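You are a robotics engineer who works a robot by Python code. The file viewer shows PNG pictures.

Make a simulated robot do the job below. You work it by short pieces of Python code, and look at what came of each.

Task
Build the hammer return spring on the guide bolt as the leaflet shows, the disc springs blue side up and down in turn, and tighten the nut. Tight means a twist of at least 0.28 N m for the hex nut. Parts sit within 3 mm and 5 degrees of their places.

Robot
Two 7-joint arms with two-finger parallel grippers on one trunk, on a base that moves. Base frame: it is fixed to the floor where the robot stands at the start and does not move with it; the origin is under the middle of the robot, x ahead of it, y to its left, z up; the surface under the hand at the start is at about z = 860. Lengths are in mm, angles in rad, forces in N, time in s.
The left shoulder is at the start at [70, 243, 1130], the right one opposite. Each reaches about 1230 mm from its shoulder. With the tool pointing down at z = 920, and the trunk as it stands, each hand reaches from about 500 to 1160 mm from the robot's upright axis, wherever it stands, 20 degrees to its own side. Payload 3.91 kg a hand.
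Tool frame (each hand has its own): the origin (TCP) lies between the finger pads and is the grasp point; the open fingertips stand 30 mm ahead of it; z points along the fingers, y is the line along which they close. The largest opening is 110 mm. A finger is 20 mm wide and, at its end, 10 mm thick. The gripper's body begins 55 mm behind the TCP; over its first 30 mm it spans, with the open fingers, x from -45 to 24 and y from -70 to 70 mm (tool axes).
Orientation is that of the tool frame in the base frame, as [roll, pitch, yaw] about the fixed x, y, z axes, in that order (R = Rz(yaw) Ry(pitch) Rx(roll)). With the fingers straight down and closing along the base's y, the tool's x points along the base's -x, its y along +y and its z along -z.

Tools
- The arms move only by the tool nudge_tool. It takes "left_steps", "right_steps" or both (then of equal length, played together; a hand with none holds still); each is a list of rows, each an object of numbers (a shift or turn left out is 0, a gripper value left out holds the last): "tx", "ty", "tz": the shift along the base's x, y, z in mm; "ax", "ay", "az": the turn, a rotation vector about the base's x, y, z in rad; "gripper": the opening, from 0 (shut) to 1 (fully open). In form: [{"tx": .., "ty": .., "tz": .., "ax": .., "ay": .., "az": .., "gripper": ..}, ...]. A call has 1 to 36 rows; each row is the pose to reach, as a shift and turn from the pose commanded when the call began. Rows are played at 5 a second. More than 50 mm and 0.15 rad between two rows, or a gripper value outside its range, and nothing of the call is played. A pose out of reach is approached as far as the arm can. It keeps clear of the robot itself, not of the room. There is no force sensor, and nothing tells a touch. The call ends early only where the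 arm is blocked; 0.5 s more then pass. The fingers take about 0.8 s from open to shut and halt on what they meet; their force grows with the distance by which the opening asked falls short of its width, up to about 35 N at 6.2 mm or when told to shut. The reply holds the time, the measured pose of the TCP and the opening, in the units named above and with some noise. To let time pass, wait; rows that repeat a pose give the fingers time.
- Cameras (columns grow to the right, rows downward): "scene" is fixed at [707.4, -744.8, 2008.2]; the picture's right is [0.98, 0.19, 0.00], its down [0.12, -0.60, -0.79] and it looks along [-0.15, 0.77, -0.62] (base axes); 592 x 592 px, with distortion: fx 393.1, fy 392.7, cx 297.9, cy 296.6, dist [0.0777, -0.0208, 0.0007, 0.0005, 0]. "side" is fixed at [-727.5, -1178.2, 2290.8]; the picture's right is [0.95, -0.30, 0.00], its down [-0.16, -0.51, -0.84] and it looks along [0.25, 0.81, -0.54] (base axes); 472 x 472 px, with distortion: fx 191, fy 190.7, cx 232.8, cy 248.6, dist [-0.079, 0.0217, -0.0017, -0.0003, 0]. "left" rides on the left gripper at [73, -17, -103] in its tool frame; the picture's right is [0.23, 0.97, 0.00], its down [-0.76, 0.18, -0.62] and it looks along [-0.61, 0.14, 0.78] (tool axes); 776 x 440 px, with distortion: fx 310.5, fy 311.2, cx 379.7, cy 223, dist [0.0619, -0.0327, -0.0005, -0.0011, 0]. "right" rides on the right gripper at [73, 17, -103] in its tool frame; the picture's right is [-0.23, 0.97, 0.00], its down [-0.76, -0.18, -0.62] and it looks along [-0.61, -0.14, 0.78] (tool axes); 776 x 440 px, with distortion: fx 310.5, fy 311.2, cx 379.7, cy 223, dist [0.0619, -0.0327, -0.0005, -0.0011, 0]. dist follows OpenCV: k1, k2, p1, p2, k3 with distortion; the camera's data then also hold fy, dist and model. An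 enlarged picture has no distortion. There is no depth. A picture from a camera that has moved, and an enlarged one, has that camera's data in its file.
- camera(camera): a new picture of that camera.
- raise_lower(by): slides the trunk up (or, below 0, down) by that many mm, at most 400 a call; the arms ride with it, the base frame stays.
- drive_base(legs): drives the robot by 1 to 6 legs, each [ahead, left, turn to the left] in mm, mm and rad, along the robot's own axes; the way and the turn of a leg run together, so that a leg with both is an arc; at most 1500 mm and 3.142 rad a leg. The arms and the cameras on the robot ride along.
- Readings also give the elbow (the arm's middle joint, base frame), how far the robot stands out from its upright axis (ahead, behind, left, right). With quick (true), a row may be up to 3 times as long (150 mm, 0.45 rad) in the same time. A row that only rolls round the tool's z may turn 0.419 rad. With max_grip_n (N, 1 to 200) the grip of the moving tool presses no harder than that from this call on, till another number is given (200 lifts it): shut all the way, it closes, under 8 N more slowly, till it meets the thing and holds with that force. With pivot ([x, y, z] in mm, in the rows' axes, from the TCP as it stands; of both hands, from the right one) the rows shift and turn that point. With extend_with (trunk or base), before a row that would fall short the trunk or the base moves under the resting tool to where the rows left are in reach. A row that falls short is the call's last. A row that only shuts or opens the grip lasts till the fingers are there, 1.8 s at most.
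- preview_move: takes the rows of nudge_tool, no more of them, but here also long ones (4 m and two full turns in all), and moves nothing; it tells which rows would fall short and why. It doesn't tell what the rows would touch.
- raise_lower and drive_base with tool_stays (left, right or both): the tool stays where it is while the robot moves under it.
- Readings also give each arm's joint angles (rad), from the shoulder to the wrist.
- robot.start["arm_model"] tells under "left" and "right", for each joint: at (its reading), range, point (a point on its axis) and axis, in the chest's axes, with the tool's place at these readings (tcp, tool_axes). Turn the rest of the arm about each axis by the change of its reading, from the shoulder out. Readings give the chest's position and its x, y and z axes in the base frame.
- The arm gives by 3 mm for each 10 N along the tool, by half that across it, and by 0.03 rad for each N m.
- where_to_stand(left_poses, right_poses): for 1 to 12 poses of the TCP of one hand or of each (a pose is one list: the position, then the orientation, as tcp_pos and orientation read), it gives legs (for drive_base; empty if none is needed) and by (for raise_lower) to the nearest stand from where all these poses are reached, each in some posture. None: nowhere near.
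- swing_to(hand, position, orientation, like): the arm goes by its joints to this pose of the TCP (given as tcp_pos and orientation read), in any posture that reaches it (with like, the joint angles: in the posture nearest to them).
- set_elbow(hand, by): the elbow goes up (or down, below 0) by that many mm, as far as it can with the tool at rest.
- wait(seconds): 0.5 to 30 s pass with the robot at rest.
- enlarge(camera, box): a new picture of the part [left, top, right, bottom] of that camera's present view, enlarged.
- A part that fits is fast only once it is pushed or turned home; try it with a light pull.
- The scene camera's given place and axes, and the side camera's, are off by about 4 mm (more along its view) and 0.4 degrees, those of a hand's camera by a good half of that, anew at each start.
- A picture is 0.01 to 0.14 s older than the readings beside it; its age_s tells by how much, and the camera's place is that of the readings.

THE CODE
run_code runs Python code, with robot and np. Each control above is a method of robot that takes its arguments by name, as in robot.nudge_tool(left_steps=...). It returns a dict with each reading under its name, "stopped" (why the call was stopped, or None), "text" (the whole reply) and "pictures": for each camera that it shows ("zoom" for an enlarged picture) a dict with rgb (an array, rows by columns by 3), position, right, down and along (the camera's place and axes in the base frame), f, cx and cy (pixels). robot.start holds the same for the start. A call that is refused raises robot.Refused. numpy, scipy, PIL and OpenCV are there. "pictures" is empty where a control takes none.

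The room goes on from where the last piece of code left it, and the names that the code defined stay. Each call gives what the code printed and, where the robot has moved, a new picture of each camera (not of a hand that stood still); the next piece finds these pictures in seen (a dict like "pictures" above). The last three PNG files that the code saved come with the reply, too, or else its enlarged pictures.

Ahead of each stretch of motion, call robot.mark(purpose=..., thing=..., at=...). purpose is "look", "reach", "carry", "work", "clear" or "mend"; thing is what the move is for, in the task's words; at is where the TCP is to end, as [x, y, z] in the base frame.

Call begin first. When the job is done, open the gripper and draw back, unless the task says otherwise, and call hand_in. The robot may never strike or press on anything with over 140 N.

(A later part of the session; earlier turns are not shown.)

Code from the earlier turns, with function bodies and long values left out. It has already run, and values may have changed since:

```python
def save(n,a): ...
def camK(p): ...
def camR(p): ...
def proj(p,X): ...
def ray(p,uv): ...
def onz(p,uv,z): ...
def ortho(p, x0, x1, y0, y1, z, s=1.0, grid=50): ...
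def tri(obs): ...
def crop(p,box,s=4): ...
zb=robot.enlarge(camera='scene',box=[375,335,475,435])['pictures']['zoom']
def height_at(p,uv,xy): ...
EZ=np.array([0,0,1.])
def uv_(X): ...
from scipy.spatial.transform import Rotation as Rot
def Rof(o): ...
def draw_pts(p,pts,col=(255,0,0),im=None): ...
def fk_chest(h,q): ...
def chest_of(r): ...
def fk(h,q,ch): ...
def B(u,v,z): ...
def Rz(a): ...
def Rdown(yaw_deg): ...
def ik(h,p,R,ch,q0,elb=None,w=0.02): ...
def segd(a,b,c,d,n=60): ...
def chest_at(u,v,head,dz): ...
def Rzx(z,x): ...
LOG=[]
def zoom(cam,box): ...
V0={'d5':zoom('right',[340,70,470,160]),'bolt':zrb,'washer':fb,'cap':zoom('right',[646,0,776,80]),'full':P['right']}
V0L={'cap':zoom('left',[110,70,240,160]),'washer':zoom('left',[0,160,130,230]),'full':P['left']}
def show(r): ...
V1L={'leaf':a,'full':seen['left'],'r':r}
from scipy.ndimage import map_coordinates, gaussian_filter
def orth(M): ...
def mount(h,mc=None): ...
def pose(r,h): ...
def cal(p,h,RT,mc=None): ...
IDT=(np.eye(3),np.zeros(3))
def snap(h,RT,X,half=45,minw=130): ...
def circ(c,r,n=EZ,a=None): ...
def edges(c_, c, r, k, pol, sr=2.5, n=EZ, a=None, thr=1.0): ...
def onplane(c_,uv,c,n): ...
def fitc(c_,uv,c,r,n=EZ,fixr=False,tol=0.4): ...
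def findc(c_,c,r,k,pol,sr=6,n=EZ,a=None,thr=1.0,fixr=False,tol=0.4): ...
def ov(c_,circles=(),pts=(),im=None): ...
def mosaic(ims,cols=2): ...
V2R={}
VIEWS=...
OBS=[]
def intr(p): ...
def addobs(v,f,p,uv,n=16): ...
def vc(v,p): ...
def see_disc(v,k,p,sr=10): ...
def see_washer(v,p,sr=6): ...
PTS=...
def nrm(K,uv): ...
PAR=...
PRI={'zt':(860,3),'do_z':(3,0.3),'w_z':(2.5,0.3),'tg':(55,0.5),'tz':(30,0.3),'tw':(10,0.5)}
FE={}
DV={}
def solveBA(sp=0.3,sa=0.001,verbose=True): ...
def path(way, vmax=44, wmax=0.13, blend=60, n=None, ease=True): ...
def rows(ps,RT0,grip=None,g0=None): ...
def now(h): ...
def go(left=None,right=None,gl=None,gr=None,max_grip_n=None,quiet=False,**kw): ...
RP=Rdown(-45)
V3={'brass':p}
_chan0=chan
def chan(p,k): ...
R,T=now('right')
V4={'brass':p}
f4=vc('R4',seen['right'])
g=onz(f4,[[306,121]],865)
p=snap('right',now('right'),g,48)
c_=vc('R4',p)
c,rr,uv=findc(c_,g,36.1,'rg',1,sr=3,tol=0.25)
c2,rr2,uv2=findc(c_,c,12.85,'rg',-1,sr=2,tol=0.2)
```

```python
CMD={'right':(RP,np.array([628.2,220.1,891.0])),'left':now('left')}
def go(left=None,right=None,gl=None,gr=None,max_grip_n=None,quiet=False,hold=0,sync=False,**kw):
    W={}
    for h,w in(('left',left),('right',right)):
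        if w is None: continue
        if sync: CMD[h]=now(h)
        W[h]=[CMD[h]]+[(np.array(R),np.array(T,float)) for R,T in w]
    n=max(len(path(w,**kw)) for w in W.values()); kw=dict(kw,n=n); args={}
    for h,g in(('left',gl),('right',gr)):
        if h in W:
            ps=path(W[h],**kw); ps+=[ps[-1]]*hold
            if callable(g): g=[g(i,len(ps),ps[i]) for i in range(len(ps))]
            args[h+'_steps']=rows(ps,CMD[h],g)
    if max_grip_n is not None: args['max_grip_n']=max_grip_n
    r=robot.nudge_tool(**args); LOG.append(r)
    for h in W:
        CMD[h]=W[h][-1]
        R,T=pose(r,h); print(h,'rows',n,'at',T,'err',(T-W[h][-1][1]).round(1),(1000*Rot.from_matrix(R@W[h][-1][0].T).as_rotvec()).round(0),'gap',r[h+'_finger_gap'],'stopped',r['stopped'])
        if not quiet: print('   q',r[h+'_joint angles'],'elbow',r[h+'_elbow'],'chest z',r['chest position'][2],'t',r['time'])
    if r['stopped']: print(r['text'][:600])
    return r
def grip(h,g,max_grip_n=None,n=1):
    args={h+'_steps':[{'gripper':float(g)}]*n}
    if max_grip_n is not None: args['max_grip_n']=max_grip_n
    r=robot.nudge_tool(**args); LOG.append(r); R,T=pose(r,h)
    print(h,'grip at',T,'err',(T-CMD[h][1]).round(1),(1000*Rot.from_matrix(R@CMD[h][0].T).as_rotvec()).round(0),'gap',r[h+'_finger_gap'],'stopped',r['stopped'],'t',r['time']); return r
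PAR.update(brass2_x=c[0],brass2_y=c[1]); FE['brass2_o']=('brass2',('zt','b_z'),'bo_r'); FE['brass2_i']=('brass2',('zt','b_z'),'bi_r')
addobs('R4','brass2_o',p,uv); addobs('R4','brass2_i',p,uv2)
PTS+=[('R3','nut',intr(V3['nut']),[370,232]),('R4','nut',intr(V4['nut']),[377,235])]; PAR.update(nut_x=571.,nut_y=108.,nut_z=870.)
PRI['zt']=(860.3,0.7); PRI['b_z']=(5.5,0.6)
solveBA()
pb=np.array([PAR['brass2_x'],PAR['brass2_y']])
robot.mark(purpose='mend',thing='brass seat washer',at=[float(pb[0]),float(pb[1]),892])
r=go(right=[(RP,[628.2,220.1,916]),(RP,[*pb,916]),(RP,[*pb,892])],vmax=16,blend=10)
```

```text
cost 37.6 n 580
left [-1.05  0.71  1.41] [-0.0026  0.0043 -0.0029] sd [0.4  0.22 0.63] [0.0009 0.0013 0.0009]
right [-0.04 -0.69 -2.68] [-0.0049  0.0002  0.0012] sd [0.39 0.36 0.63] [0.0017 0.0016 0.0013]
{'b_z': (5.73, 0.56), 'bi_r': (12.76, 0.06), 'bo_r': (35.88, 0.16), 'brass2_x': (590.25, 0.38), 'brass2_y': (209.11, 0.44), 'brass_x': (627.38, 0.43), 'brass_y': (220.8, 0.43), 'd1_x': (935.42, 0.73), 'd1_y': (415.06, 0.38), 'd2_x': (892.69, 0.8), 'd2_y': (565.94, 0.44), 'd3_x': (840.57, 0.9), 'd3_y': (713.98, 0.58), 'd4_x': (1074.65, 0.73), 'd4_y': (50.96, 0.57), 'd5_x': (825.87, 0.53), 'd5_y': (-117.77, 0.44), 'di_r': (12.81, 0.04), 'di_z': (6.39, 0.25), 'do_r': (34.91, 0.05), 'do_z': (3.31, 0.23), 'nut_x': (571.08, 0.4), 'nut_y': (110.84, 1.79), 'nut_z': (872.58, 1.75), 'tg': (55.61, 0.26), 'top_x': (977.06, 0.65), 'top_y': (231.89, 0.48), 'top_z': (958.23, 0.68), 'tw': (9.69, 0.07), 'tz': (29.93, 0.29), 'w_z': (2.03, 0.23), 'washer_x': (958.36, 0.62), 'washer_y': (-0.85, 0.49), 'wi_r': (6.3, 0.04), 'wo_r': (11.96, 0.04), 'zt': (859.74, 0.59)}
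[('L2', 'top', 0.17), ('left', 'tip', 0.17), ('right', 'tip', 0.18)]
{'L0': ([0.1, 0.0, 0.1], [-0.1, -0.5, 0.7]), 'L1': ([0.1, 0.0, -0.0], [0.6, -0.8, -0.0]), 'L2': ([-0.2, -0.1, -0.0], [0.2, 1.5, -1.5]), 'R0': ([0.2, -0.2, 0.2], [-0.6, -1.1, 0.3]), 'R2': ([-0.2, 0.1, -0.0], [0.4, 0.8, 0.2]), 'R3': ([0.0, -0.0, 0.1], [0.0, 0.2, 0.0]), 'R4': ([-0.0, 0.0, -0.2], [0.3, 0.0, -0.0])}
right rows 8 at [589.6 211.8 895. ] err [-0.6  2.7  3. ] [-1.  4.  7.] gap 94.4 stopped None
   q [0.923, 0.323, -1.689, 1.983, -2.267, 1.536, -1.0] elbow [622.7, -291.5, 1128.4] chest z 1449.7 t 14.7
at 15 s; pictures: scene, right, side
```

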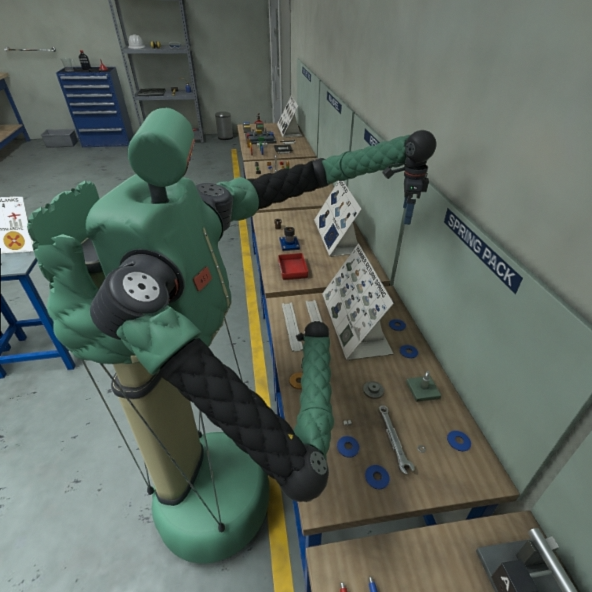

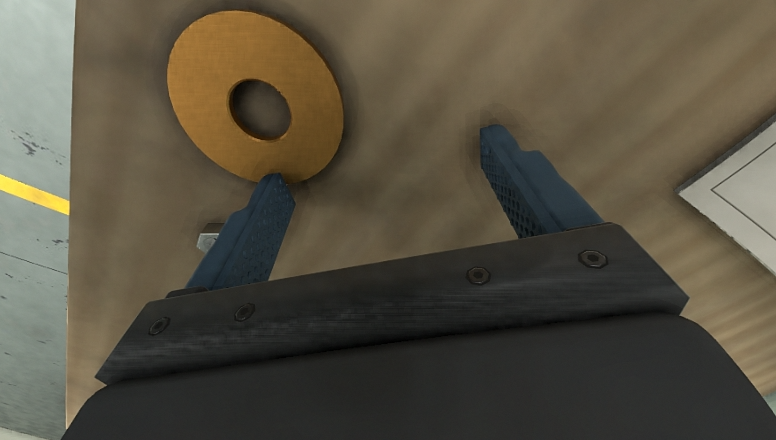

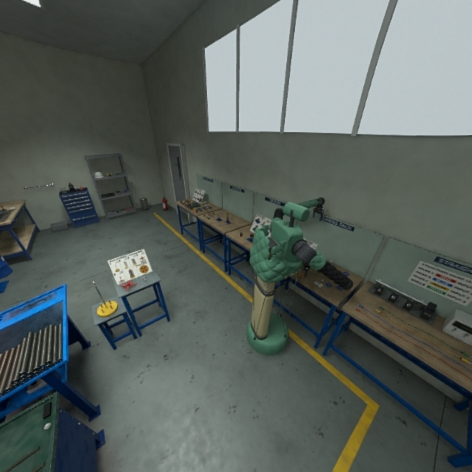

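```python
VIEWS['R5']=('right',now('right')); f5=vc('R5',seen['right']); V5={'full':seen['right']}
g=onz(f5,[[260,109]],865.5)
p=snap('right',now('right'),g,48); c_=vc('R5',p); V5['brass']=p
c,rr,uv=findc(c_,g,35.9,'rg',1,sr=3,tol=0.25); c2,rr2,uv2=findc(c_,c,12.8,'rg',-1,sr=2,tol=0.2); print(c,rr,len(uv),c2,rr2,len(uv2),uv_(c))
R,T=now('right'); print('in tool',R.T@(c-T)); R4,T4=VIEWS['R4'][1]; print('before in tool',R4.T@(np.array([590.3,209.1,865.5])-T4))
print('edge',[uv_(x) for x in onz(f5,[[75,20],[68,300]],860)],'leaf',onz(f5,[[675,191]],860))
print(LOG[-1]['text'])
save('a.png',mosaic([ov(c_,[],[uv,uv2]),V4['brass']['rgb'],zoom('right',[220,140,350,214])['rgb'],zoom('right',[430,95,560,169])['rgb']]))
save('b.png',zoom('scene',[265,330,365,430])['rgb'])
save('c.png',zoom('side',[265,235,345,315])['rgb'])
```

```text
[536.21271013 187.76396266 865.5       ] 35.62712576472315 112 [535.91531893 188.32063481 865.5       ] 12.865489095951776 102 [568.  -7.]
in tool [ 38.43658478 -44.01091693  29.7296477 ]
before in tool [ 29.30068087 -26.92073594  30.7532775 ]
edge [array([498., -13.]), array([ 500., -206.])] leaf [697.12903993 323.84768568 860.        ]
time: 14.7
left_tcp_pos: [837.2, 493.1, 1433.9]
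left_orientation: [-3.139, -0.002, -3.14]
left_finger_gap: 110.0
left_joint angles: [1.374, 1.075, -0.956, 1.913, 1.625, -2.014, 0.819]
left_elbow: [487.5, 794.7, 1417.0]
right_tcp_pos: [589.6, 211.8, 895.0]
right_orientation: [-3.139, -0.003, 2.712]
right_finger_gap: 94.4
right_joint angles: [0.923, 0.323, -1.689, 1.983, -2.267, 1.536, -1.0]
right_elbow: [622.7, -291.5, 1128.4]
right joints allow a turn about the tool's z of: [4.538, -2.443]
trunk travel left (down, up): [-895.0, 45.0]
robot x, y, heading: [139.6, 89.4, 0.002]
stands out: [766.0, 270.0, 805.0, 448.0]
chest position: [148.8, 93.8, 1449.7]
chest axes: [[1.0, -0.0006, -0.0083], [0.0005, 1.0, -0.0034], [0.0083, 0.0034, 1.0]]
at 15 s; pictures: a.png, b.png, c.png
```

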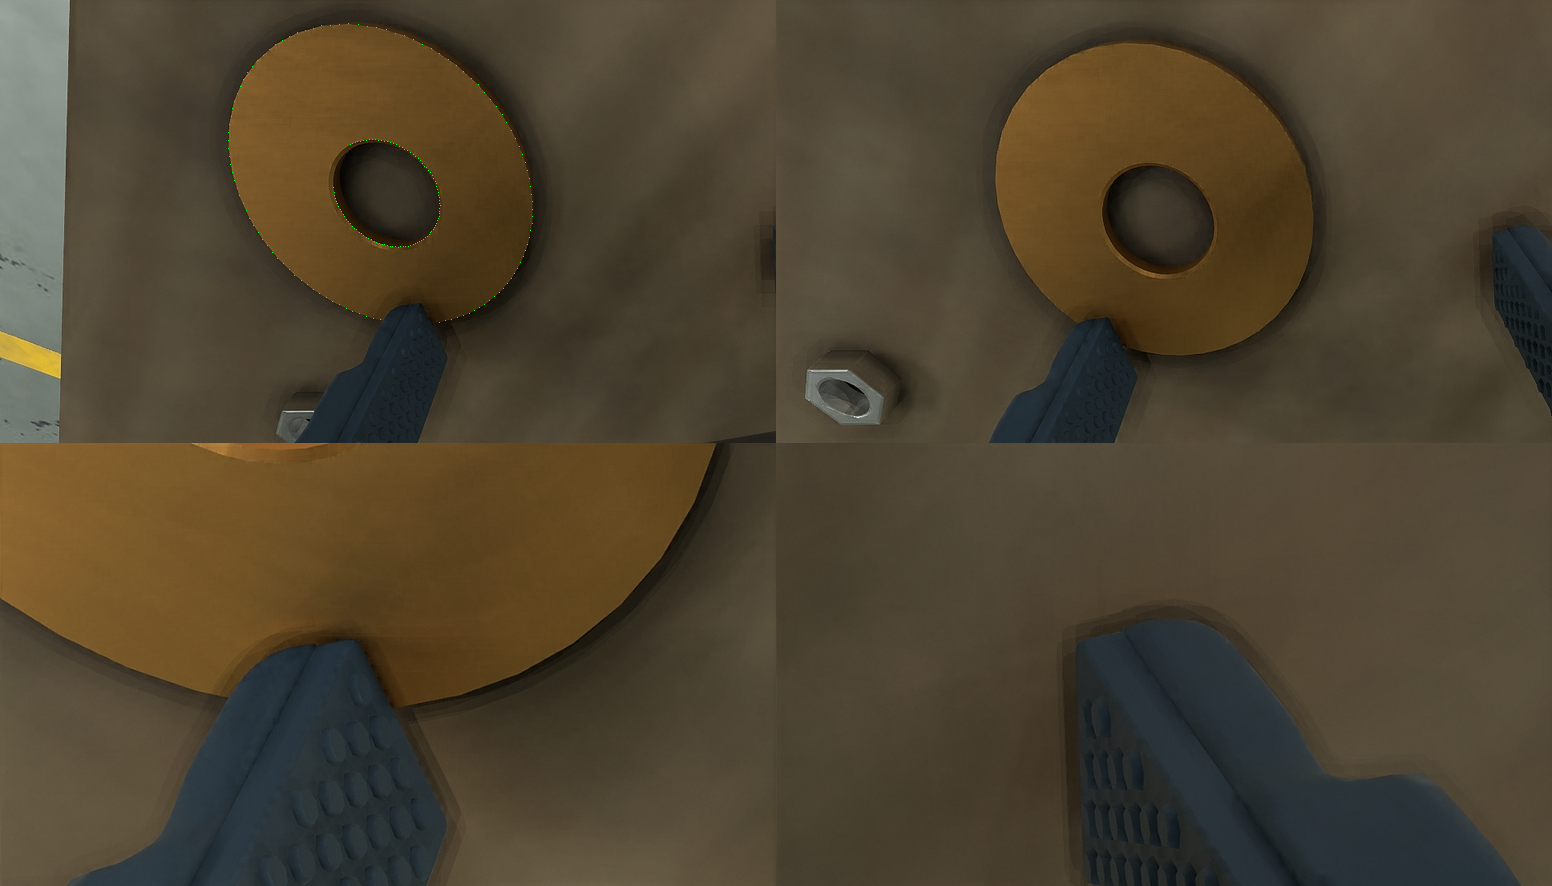

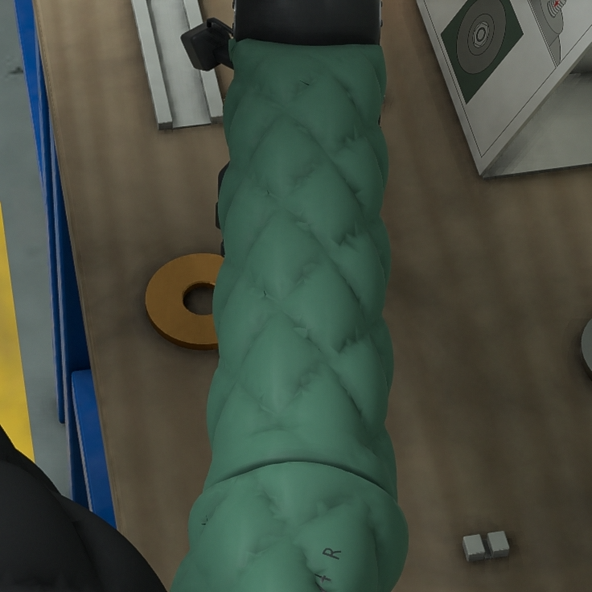

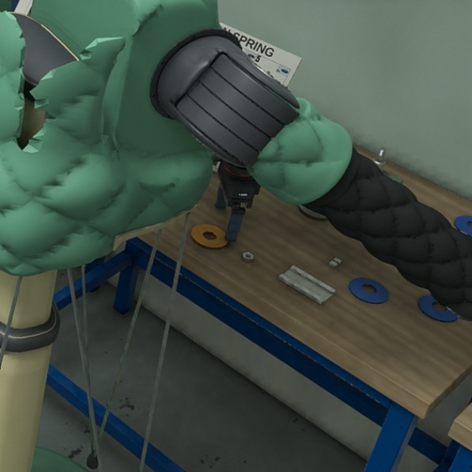

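```python
CMD['right']=(Rot.from_rotvec([0.003,0.002,0.003]).as_matrix()@RP,CMD['right'][1]+[1,2.8,-1.7])
Rg=Rdown(-70); cb=np.array([536.1,188.0,0]); Tg=cb-14*Rg[:,1]+4*Rg[:,0]; Tg[2]=891.5
T0=CMD['right'][1]; ps=[]
for f,yaw,z in [(0.06,-53,908),(0.53,-61.5,910),(0.97,-69.5,906),(1,-70,893),(1,-70,891.5)]:
    T=T0+f*(Tg-T0); T[2]=z; ps.append((Rdown(yaw),T))
st=rows(ps,CMD['right'],1.0); print([{k:round(v,3) for k,v in x.items()} for x in st])
robot.mark(purpose='mend',thing='brass seat washer',at=[float(x) for x in Tg])
r=robot.nudge_tool(right_steps=st); LOG.append(r); CMD['right']=ps[-1]; show(r); print(now('right')[1]-Tg)
```

```text
[{'tx': -4.106, 'ty': -1.791, 'tz': 17.7, 'ax': -0.003, 'ay': -0.002, 'az': -0.143, 'gripper': 1.0}, {'tx': -36.274, 'ty': -15.82, 'tz': 19.7, 'ax': -0.003, 'ay': -0.002, 'az': -0.291, 'gripper': 1.0}, {'tx': -66.388, 'ty': -28.954, 'tz': 15.7, 'ax': -0.003, 'ay': -0.001, 'az': -0.431, 'gripper': 1.0}, {'tx': -68.441, 'ty': -29.849, 'tz': 2.7, 'ax': -0.003, 'ay': -0.001, 'az': -0.439, 'gripper': 1.0}, {'tx': -68.441, 'ty': -29.849, 'tz': 1.2, 'ax': -0.003, 'ay': -0.001, 'az': -0.439, 'gripper': 1.0}]
t 16.2 stopped None
left [837.7, 493.4, 1435.3] [956. 177.] [-3.139, -0.004, -3.14] gap 110.0 q [1.374, 1.075, -0.956, 1.911, 1.623, -2.014, 0.819] elbow [488.8, 791.7, 1414.5]
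right [520.9, 180.4, 891.9] [551.  -9.] [3.141, 0.001, 2.267] gap 109.6 q [0.794, 0.379, -1.663, 2.112, -2.393, 1.627, -0.524] elbow [573.0, -317.2, 1085.1]
chest [149.9, 93.0, 1449.5] base [139.6, 89.4, 0.002]
[-1.90422736 -1.66515124  0.4       ]
at 16 s; pictures: scene, right, side
```

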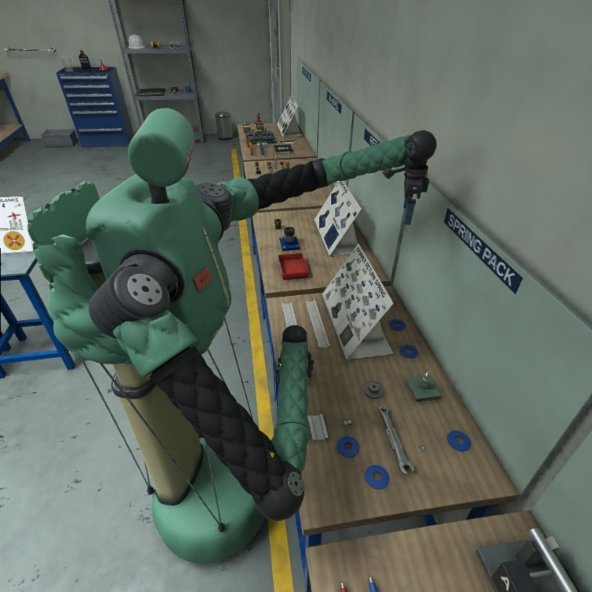

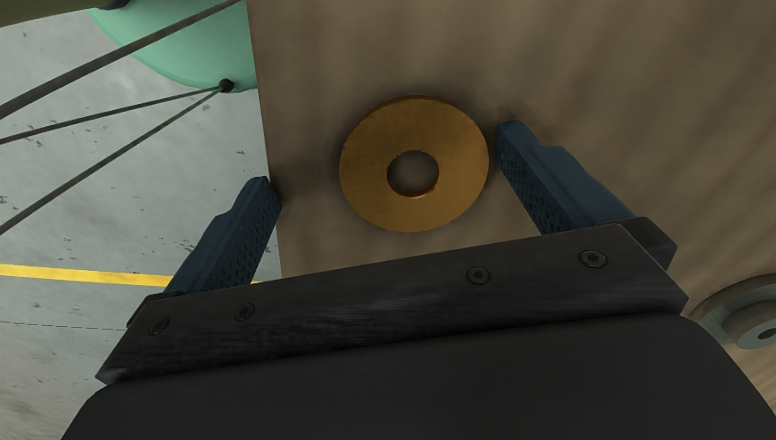

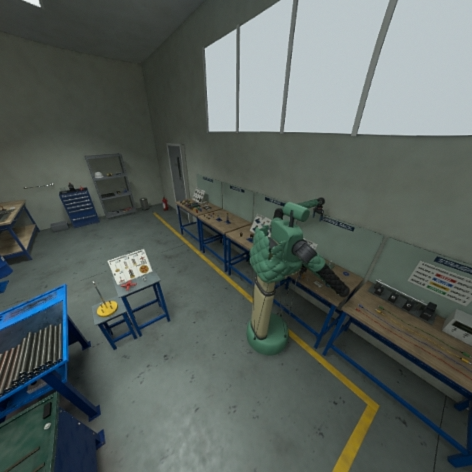

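```python
VIEWS['R6']=('right',now('right')); V6={'full':seen['right']}
g=np.array([536.1,188,865.5]); p=snap('right',now('right'),g,48); c_=vc('R6',p); V6['brass']=p
c,rr,uv=findc(c_,g,35.8,'rg',1,sr=3,tol=0.25); c2,rr2,uv2=findc(c_,c,12.8,'rg',-1,sr=2,tol=0.2); print(c,rr,len(uv),c2,rr2,len(uv2))
R,T=now('right'); print('in tool',R.T@(c-T))
V6['cap']=zoom('right',[646,270,776,344])
tgt=np.array([c[0],c[1],891.2])
robot.mark(purpose='reach',thing='brass seat washer',at=[float(x) for x in tgt])
r=go(right=[(Rg,tgt)],gr=lambda i,n,p_:[0.92,0.8,0.72,0.72][min(i,3)],vmax=15)
r=grip('right',0.0)
def held(h,r0,k='blue',z=27,ri=12.8,dz=0,sr=4,half=48,a=None,pol=1):
    p=snap(h,IDT,[0,0,z],half); c_=cal(p,h,IDT)
    c,rr,uv=findc(c_,[0,0,z],r0,k,pol,sr=sr,tol=0.25,a=a); c2,rr2,uv2=findc(c_,c+[0,0,dz],ri,k,-pol,sr=2,tol=0.2)
    print('held',h,'outer',c.round(2),round(rr,2),len(uv),'inner',c2.round(2),round(rr2,2),len(uv2)); return p,c_,c,rr,uv,c2,rr2,uv2
H=held('right',35.8,'rg',z=now('right')[1][2]-865.5); save('a.png',ov(H[1],[],[H[4],H[7]]))
```

```text
[535.77705073 186.22390041 865.5       ] 35.664953979833946 118 [535.44176027 186.59801299 865.5       ] 12.698740717069192 116
in tool [-5.04581497 15.13416888 26.41403297]
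right rows 3 at [533.2 185.4 893.6] err [-2.6 -0.8  2.4] [-2.  1. -2.] gap 79.0 stopped None
   q [0.796, 0.372, -1.646, 2.089, -2.381, 1.627, -0.545] elbow [574.4, -315.0, 1086.8] chest z 1450.3 t 17.0
right grip at [533.3 185.7 893.5] err [-2.5 -0.5  2.3] [-4. -4.  0.] gap 70.2 stopped None t 18.0
held right outer [-1.5e+00 -1.0e-02  2.8e+01] 35.84 109 inner [-1.1   0.05 28.  ] 12.74 120
at 18 s; pictures: scene, right, side, a.png
```

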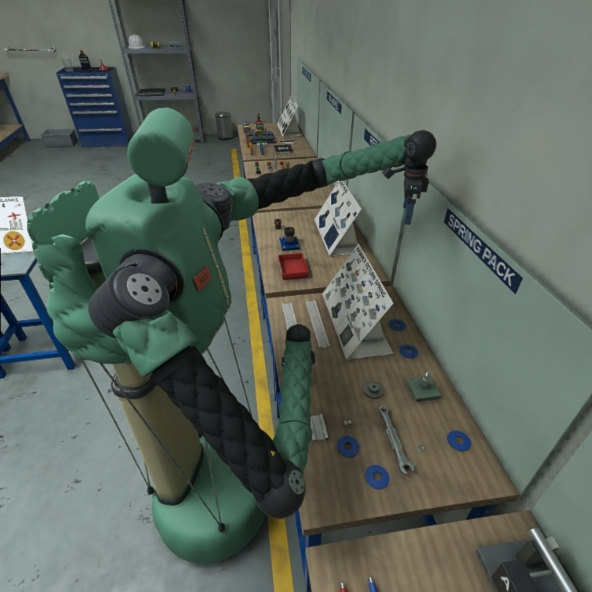

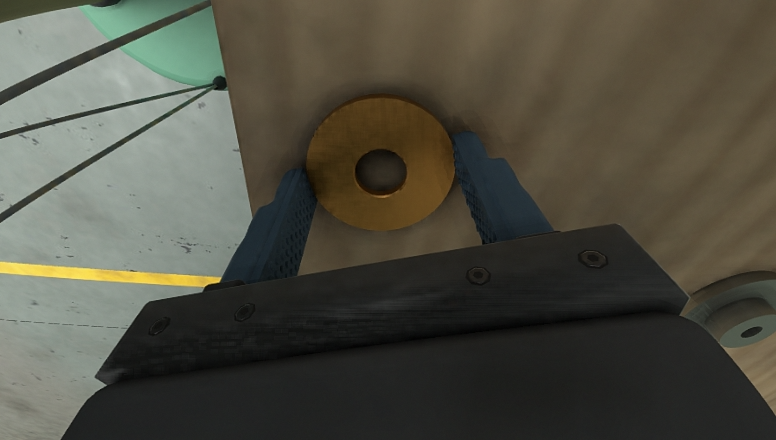

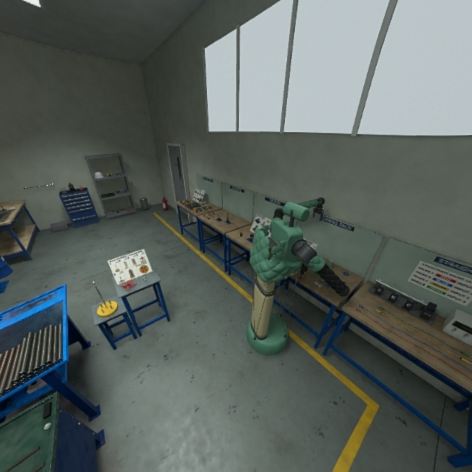

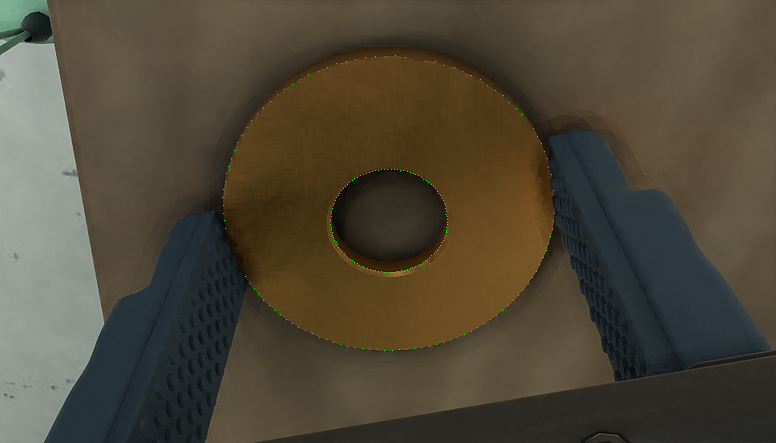

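```python
BOLT=np.array([PAR['top_x'],PAR['top_y'],PAR['top_z']]); print(BOLT)
off=np.array([-1.4,0,0])
hov=BOLT-Rg@off; hov[2]=1002
T=now('right')[1]
robot.mark(purpose='carry',thing='brass seat washer',at=[float(hov[0]),float(hov[1]),912])
r=go(right=[(Rg,T+[5,0,70]),(Rg,[hov[0]-60,hov[1]-10,1035]),(Rg,hov+[0,0,30]),(Rg,hov)],sync=True,blend=[45,40,20],vmax=40,hold=1)
H=held('right',35.8,'rg',z=28)
VIEWS['R7']=('right',now('right')); V7={'full':seen['right']}
V7['top']=snap('right',now('right'),BOLT,20); V7['plate']=snap('right',now('right'),[*BOLT[:2],880],75)
save('a.png',ov(vc('R7',V7['top']),[(BOLT,4.8)])); save('b.png',ov(vc('R7',V7['plate']),[([*BOLT[:2],878],12.3)]))
```

```text
[977.05602266 231.89125438 958.22694019]
right rows 16 at [975.4 232.4 999.7] err [-0.8 -0.6 -2.3] [ 4.  4. -3.] gap 70.2 stopped None
   q [1.129, 0.145, -1.379, 1.26, -2.026, 1.538, -1.19] elbow [697.5, -194.5, 1228.7] chest z 1449.8 t 21.6
held right outer [-1.96 -0.16 28.  ] 36.23 44 inner [-1.51 -0.06 28.  ] 13.62 74
at 22 s; pictures: scene, right, side, a.png, b.png
```

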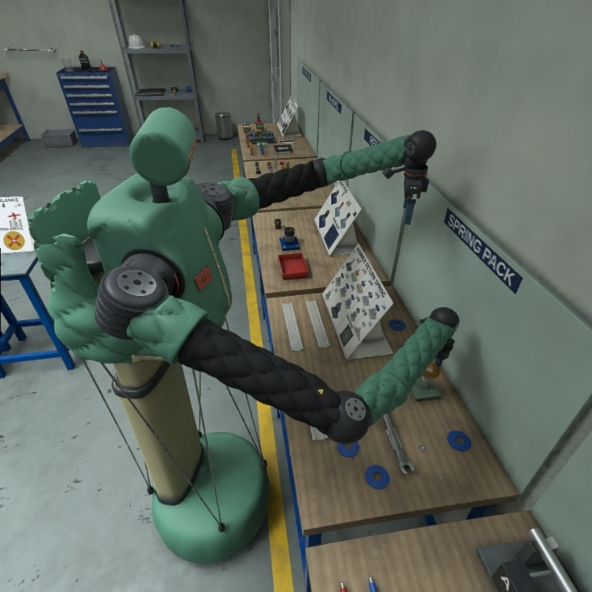

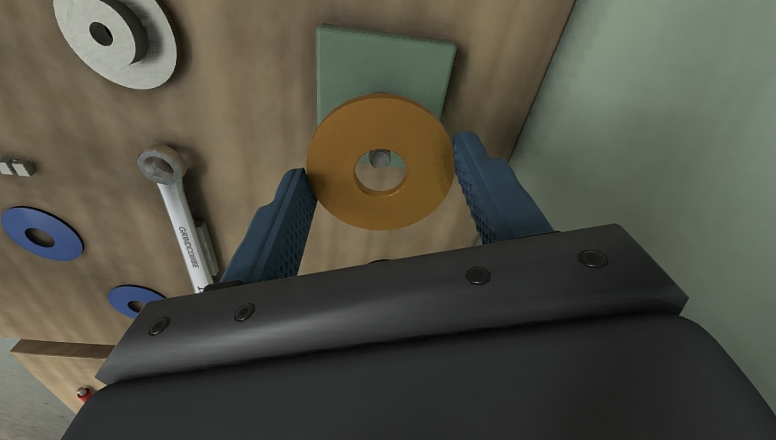

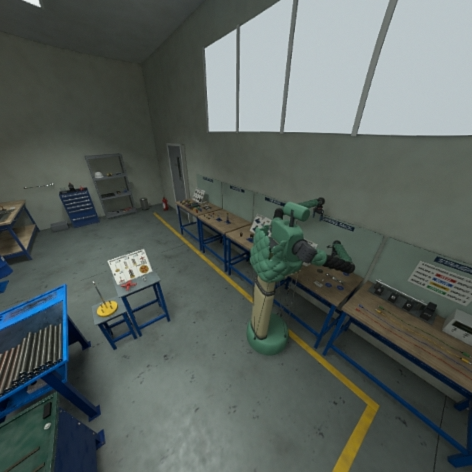

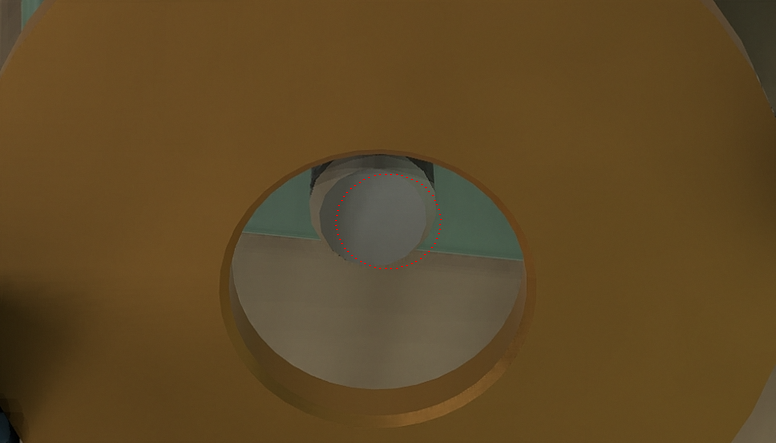

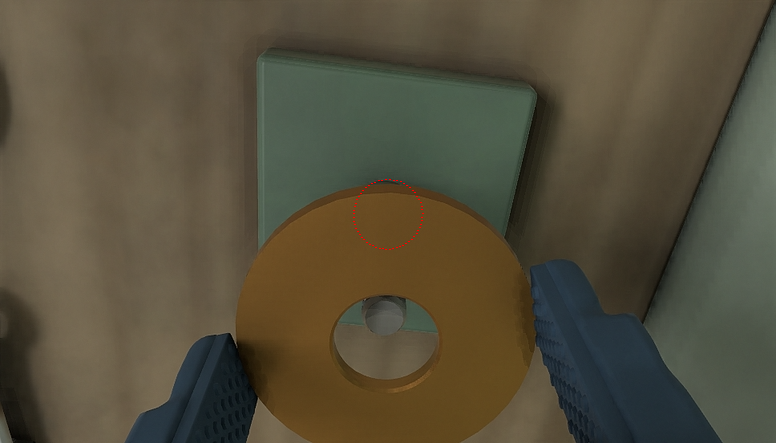

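```python
PTS.append(('R7','top',intr(V7['top']),[373.5,217]))
V7['cap']=zoom('right',[40,0,200,91]); V7['d6']=zoom('right',[0,195,130,269]); V7['d5']=zoom('right',[75,265,205,339])
ims=[]; see_disc('R7','d6',V7['d6'])
print(tri([(vc('R0',V0['cap']),[452.5,189]),(vc('L0',V0L['cap']),[342,263]),(vc('R7',V7['cap']),[297,166])]))
save('a.png',mosaic([V7['cap']['rgb'],ims[0],V1L['cap']['rgb'],V6['cap']['rgb']]))
solveBA()
```

```text
R7 d6 [735.3 -36.8 863. ] 34.58 113 [734.7 -37.7 865.3] 12.76 120
(array([804.18599822, 196.23675574, 882.8459932 ]), [np.float64(0.5), np.float64(0.3), np.float64(0.5)])
cost 42.8 n 621
left [-0.82  0.59  0.76] [-0.0026  0.0053 -0.0032] sd [0.35 0.21 0.57] [0.0009 0.001  0.0008]
right [ 0.3  -0.38 -3.32] [-0.0034  0.0006  0.0009] sd [0.33 0.22 0.56] [0.001  0.0012 0.001 ]
{'b_z': (5.81, 0.56), 'bi_r': (12.78, 0.06), 'bo_r': (35.95, 0.16), 'brass2_x': (589.97, 0.34), 'brass2_y': (209.28, 0.42), 'brass_x': (627.15, 0.4), 'brass_y': (220.95, 0.4), 'd1_x': (934.49, 0.48), 'd1_y': (415.02, 0.31), 'd2_x': (891.68, 0.57), 'd2_y': (565.91, 0.4), 'd3_x': (839.47, 0.68), 'd3_y': (713.98, 0.53), 'd4_x': (1073.86, 0.45), 'd4_y': (51.02, 0.37), 'd5_x': (825.29, 0.39), 'd5_y': (-117.94, 0.33), 'd6_x': (734.37, 0.71), 'd6_y': (-38.39, 0.73), 'di_r': (12.81, 0.03), 'di_z': (6.37, 0.23), 'do_r': (34.9, 0.05), 'do_z': (3.33, 0.23), 'nut_x': (570.82, 0.37), 'nut_y': (110.54, 1.76), 'nut_z': (872.83, 1.73), 'tg': (55.9, 0.23), 'top_x': (976.1, 0.35), 'top_y': (231.81, 0.31), 'top_z': (958.46, 0.57), 'tw': (9.74, 0.07), 'tz': (30.01, 0.29), 'w_z': (2.04, 0.23), 'washer_x': (957.66, 0.39), 'washer_y': (-0.88, 0.32), 'wi_r': (6.3, 0.04), 'wo_r': (11.96, 0.04), 'zt': (860.04, 0.52)}
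[('right', 'tip', 0.18), ('right', 'tip', 0.25)]
{'L0': ([0.1, 0.0, 0.1], [-0.1, -0.4, 0.5]), 'L1': ([0.1, 0.0, -0.0], [0.6, -0.9, 0.1]), 'L2': ([-0.2, -0.1, -0.1], [0.1, 1.6, -1.2]), 'R0': ([0.0, -0.2, 0.2], [-0.4, -0.9, 0.5]), 'R2': ([-0.4, 0.2, -0.2], [0.6, 1.0, 0.5]), 'R3': ([0.0, -0.0, 0.2], [0.1, 0.2, 0.0]), 'R4': ([-0.0, 0.0, -0.2], [0.4, -0.0, -0.0]), 'R7': ([0.4, 0.0, 0.2], [-0.7, 0.4, 0.0])}
at 22 s; pictures: a.png
```

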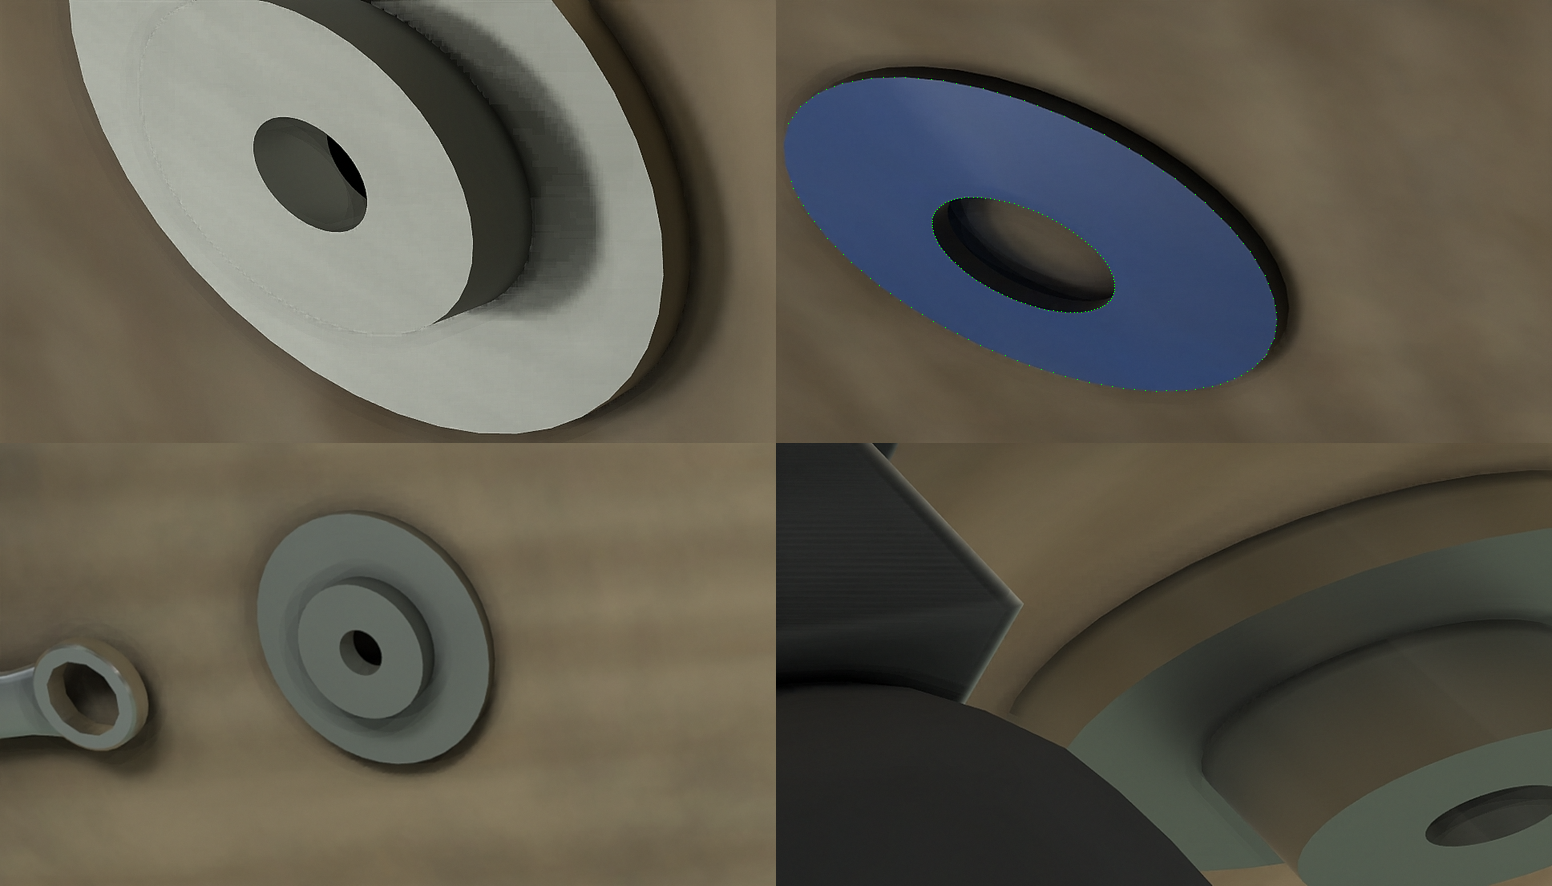

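```python
PTS+=[('R0','cap',intr(V0['cap']),[452.5,189]),('L0','cap',intr(V0L['cap']),[342,263]),('R7','cap',intr(V7['cap']),[310.5,174.5]),('L1','cap',intr(V1L['cap']),[361,209])]
PAR.update(cap_x=804.,cap_y=196.,cap_z=883.)
solveBA()
def vcd(v,p):
    h,(R,T)=VIEWS[v]; d=DV.get(v,np.zeros(6)); return cal(p,h,(Rot.from_rotvec(d[3:]).as_matrix()@R,T+d[:3]))
BOLT=np.array([PAR['top_x'],PAR['top_y'],PAR['top_z']])
c0=vcd('R0',V0['bolt']); c2_=vcd('R2',V2R['bolt'])
cs=[(BOLT,4.8),([*BOLT[:2],880],12.4),([*BOLT[:2],923],12.4),([*BOLT[:2],925],10.4),([*BOLT[:2],942],6)]
save('a.png',mosaic([ov(c0,cs),ov(c2_,cs)],1))
ct=cal(V7['top'],'right',IDT); R,T=now('right')
print('stud in tool by picture',onplane(ct,np.array([[373.5,217]]),[0,0,T[2]-BOLT[2]],EZ).round(2),'by readings',(R.T@(BOLT-T)).round(2))
c,rr,uv=findc(ct,[-1.4,0,27.8],13.6,'lum',0,sr=0.5,tol=0.1,thr=0.3); print(c,rr,len(uv))
save('b.png',ov(ct,[([c[0],c[1],27.8+0.8],12.8),([c[0],c[1],27.8+5.2],12.8)],[uv]))
```

```text
cost 43.7 n 633
left [-0.85  0.62  0.82] [-0.0025  0.0051 -0.0031] sd [0.34 0.21 0.56] [0.0009 0.001  0.0008]
right [ 0.29 -0.32 -3.25] [-0.0029  0.0004  0.0008] sd [0.32 0.2  0.55] [0.0009 0.0012 0.0009]
{'b_z': (5.83, 0.56), 'bi_r': (12.79, 0.06), 'bo_r': (35.96, 0.16), 'brass2_x': (590.01, 0.34), 'brass2_y': (209.24, 0.42), 'brass_x': (627.19, 0.39), 'brass_y': (220.88, 0.4), 'cap_x': (804.36, 0.37), 'cap_y': (195.65, 0.29), 'cap_z': (882.46, 0.56), 'd1_x': (934.58, 0.46), 'd1_y': (414.95, 0.3), 'd2_x': (891.75, 0.55), 'd2_y': (565.85, 0.39), 'd3_x': (839.53, 0.66), 'd3_y': (713.92, 0.53), 'd4_x': (1074.0, 0.44), 'd4_y': (50.88, 0.33), 'd5_x': (825.42, 0.38), 'd5_y': (-118.13, 0.29), 'd6_x': (734.08, 0.6), 'd6_y': (-38.8, 0.59), 'di_r': (12.81, 0.03), 'di_z': (6.37, 0.23), 'do_r': (34.92, 0.04),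 'do_z': (3.33, 0.23), 'nut_x': (570.86, 0.35), 'nut_y': (110.35, 1.75), 'nut_z': (872.69, 1.72), 'tg': (55.87, 0.22), 'top_x': (976.14, 0.34), 'top_y': (231.68, 0.27), 'top_z': (958.26, 0.55), 'tw': (9.73, 0.07), 'tz': (29.99, 0.29), 'w_z': (2.01, 0.23), 'washer_x': (957.81, 0.37), 'washer_y': (-1.03, 0.29), 'wi_r': (6.3, 0.04), 'wo_r': (11.96, 0.04), 'zt': (859.93, 0.51)}
[('L2', 'top', 0.21), ('left', 'tip', 0.16), ('right', 'tip', 0.19), ('right', 'tip', 0.26)]
{'L0': ([0.1, 0.1, 0.1], [0.0, -0.5, 0.3]), 'L1': ([0.1, 0.0, -0.0], [0.5, -0.8, 0.2]), 'L2': ([-0.3, -0.1, -0.1], [0.1, 1.6, -1.1]), 'R0': ([0.0, -0.2, 0.2], [-0.6, -1.0, 0.6]), 'R2': ([-0.3, 0.2, -0.3], [0.5, 0.9, 0.6]), 'R3': ([0.0, -0.0, 0.2], [0.1, 0.2, 0.0]), 'R4': ([-0.0, 0.0, -0.3], [0.4, -0.0, -0.0]), 'R7': ([0.3, 0.0, 0.3], [-0.4, 0.5, -0.0])}
stud in tool by picture [[-0.87 -0.13 41.44]] by readings [-1.27  0.13 41.43]
[-0.97893253  0.14826542 27.8       ] 12.797367950054815 73
at 22 s; pictures: a.png, b.png
```

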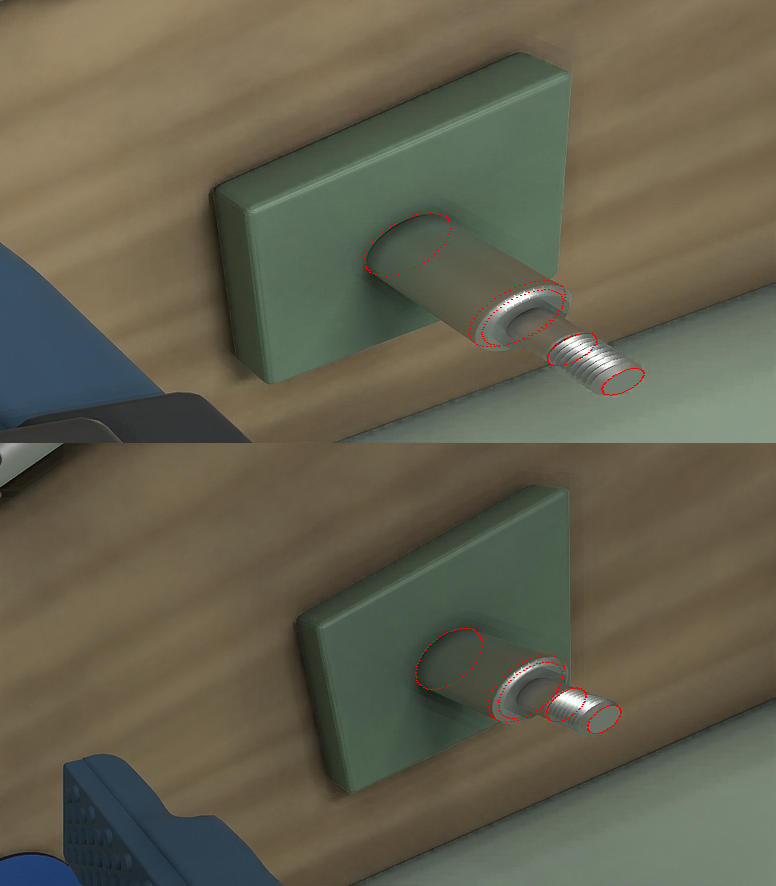

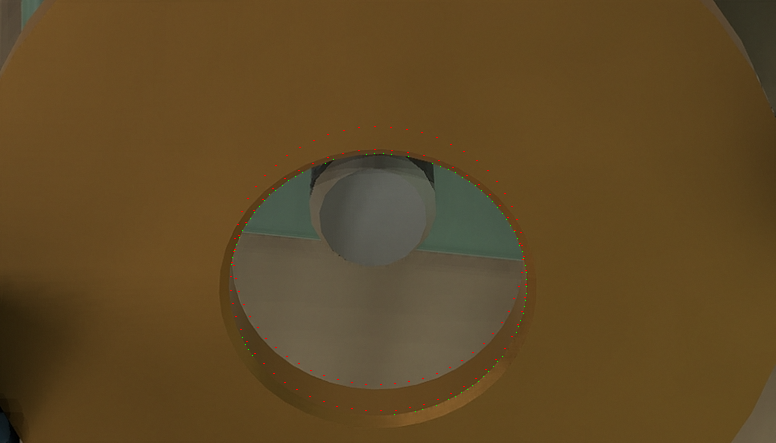

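```python
R,T=now('right')
def line(h,dz_list,dxy=(0,0),g=None,R=None):
    # straight rows from the commanded pose; dxy and R are reached in the first row
    R0,T0=CMD[h]; R=R0 if R is None else R
    ps=[(R,T0+[dxy[0],dxy[1],dz]) for dz in dz_list]
    r=robot.nudge_tool(**{h+'_steps':rows(ps,CMD[h],g)}); LOG.append(r); CMD[h]=ps[-1]; Rm,Tm=pose(r,h)
    print(h,'at',Tm,'err',(Tm-CMD[h][1]).round(1),(1000*Rot.from_matrix(Rm@R.T).as_rotvec()).round(0),'gap',r[h+'_finger_gap'],'stopped',r['stopped'],'t',r['time']); return r
CMD['right']=(R,T)
r=line('right',[-8,-22,-33,-40,-47,-58,-70,-80,-85,-86.2],R=Rg)
p=snap('right',IDT,[0,0,28],55); save('a.png',p['rgb'])
```

```text
right at [977.4 234.4 914.9] err [2.  2.  1.4] [-5.  0.  5.] gap 70.2 stopped None t 23.9
at 24 s; pictures: scene, right, side, a.png
```

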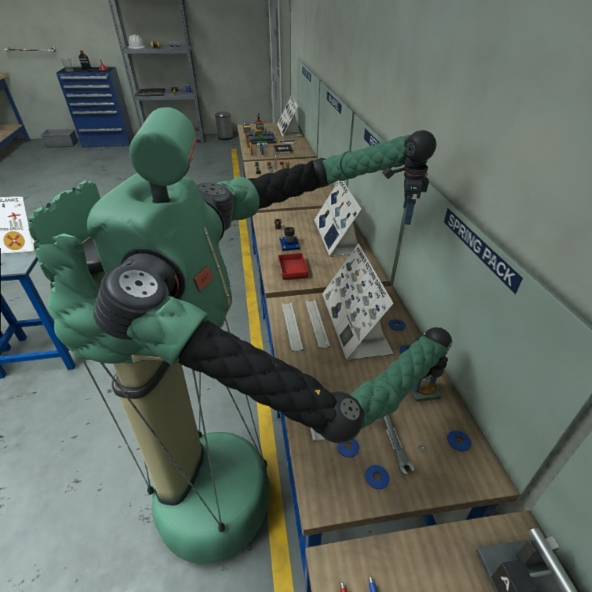

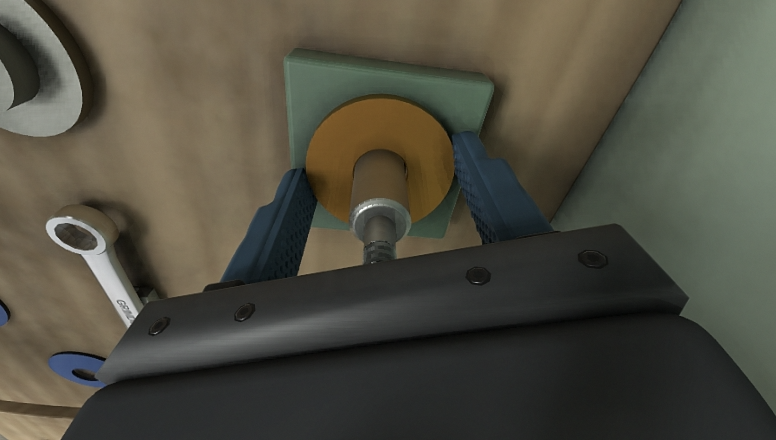

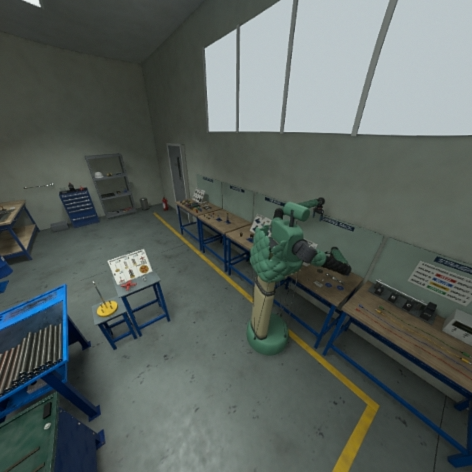

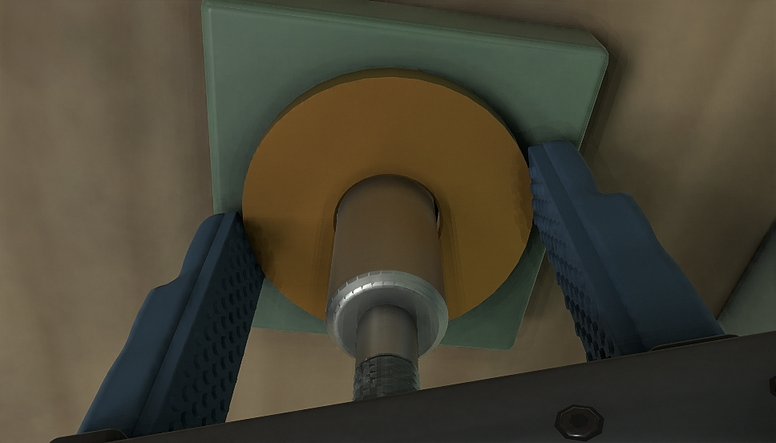

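```python
VIEWS['R8']=('right',now('right')); V8={'full':seen['right'],'brass':p}
R,T=now('right'); print((R.T@(seen['right']['position']-T)).round(2))
V8['d5']=zoom('right',[30,330,160,404]); V8['ring']=zoom('right',[20,195,150,269]); V8['cap']=zoom('right',[0,0,240,140]); V7['ring']=V7['full']
c8=vc('R8',V8['d5']); d5=[PAR['d5_x'],PAR['d5_y'],863.3]
i1=ov(c8,[(d5,34.9),([d5[0],d5[1],866.3],12.8)])
c8=vc('R8',V8['cap']); i2=ov(c8,[([PAR['cap_x'],PAR['cap_y'],882.5],20),([PAR['cap_x'],PAR['cap_y'],868],38)])
c8=vc('R8',p); i3=ov(c8,[([*BOLT[:2],886],35.9),([*BOLT[:2],924],12.4),([*BOLT[:2],942],6)])
i4=ov(vc('R7',V7['cap']),[([PAR['cap_x'],PAR['cap_y'],882.5],20),([PAR['cap_x'],PAR['cap_y'],868],38)])
save('a.png',mosaic([i1,i2,i3,i4]))
print(onz(vc('R7',V7['plate']),[[259,60],[534,96]],880).round(1),onz(c8,[[203,12],[606,60],[512,348]],880).round(1))
save('b.png',mosaic([zb['rgb'],zoom('scene',[375,335,475,435])['rgb']]))
```

```text
[  73.97   16.28 -102.56]
[[ 919.8  257.1  880. ]
 [1001.4  287.   880. ]] [[ 922.2  257.   880. ]
 [1004.1  288.1  880. ]
 [1034.   208.1  880. ]]
at 24 s; pictures: a.png, b.png
```

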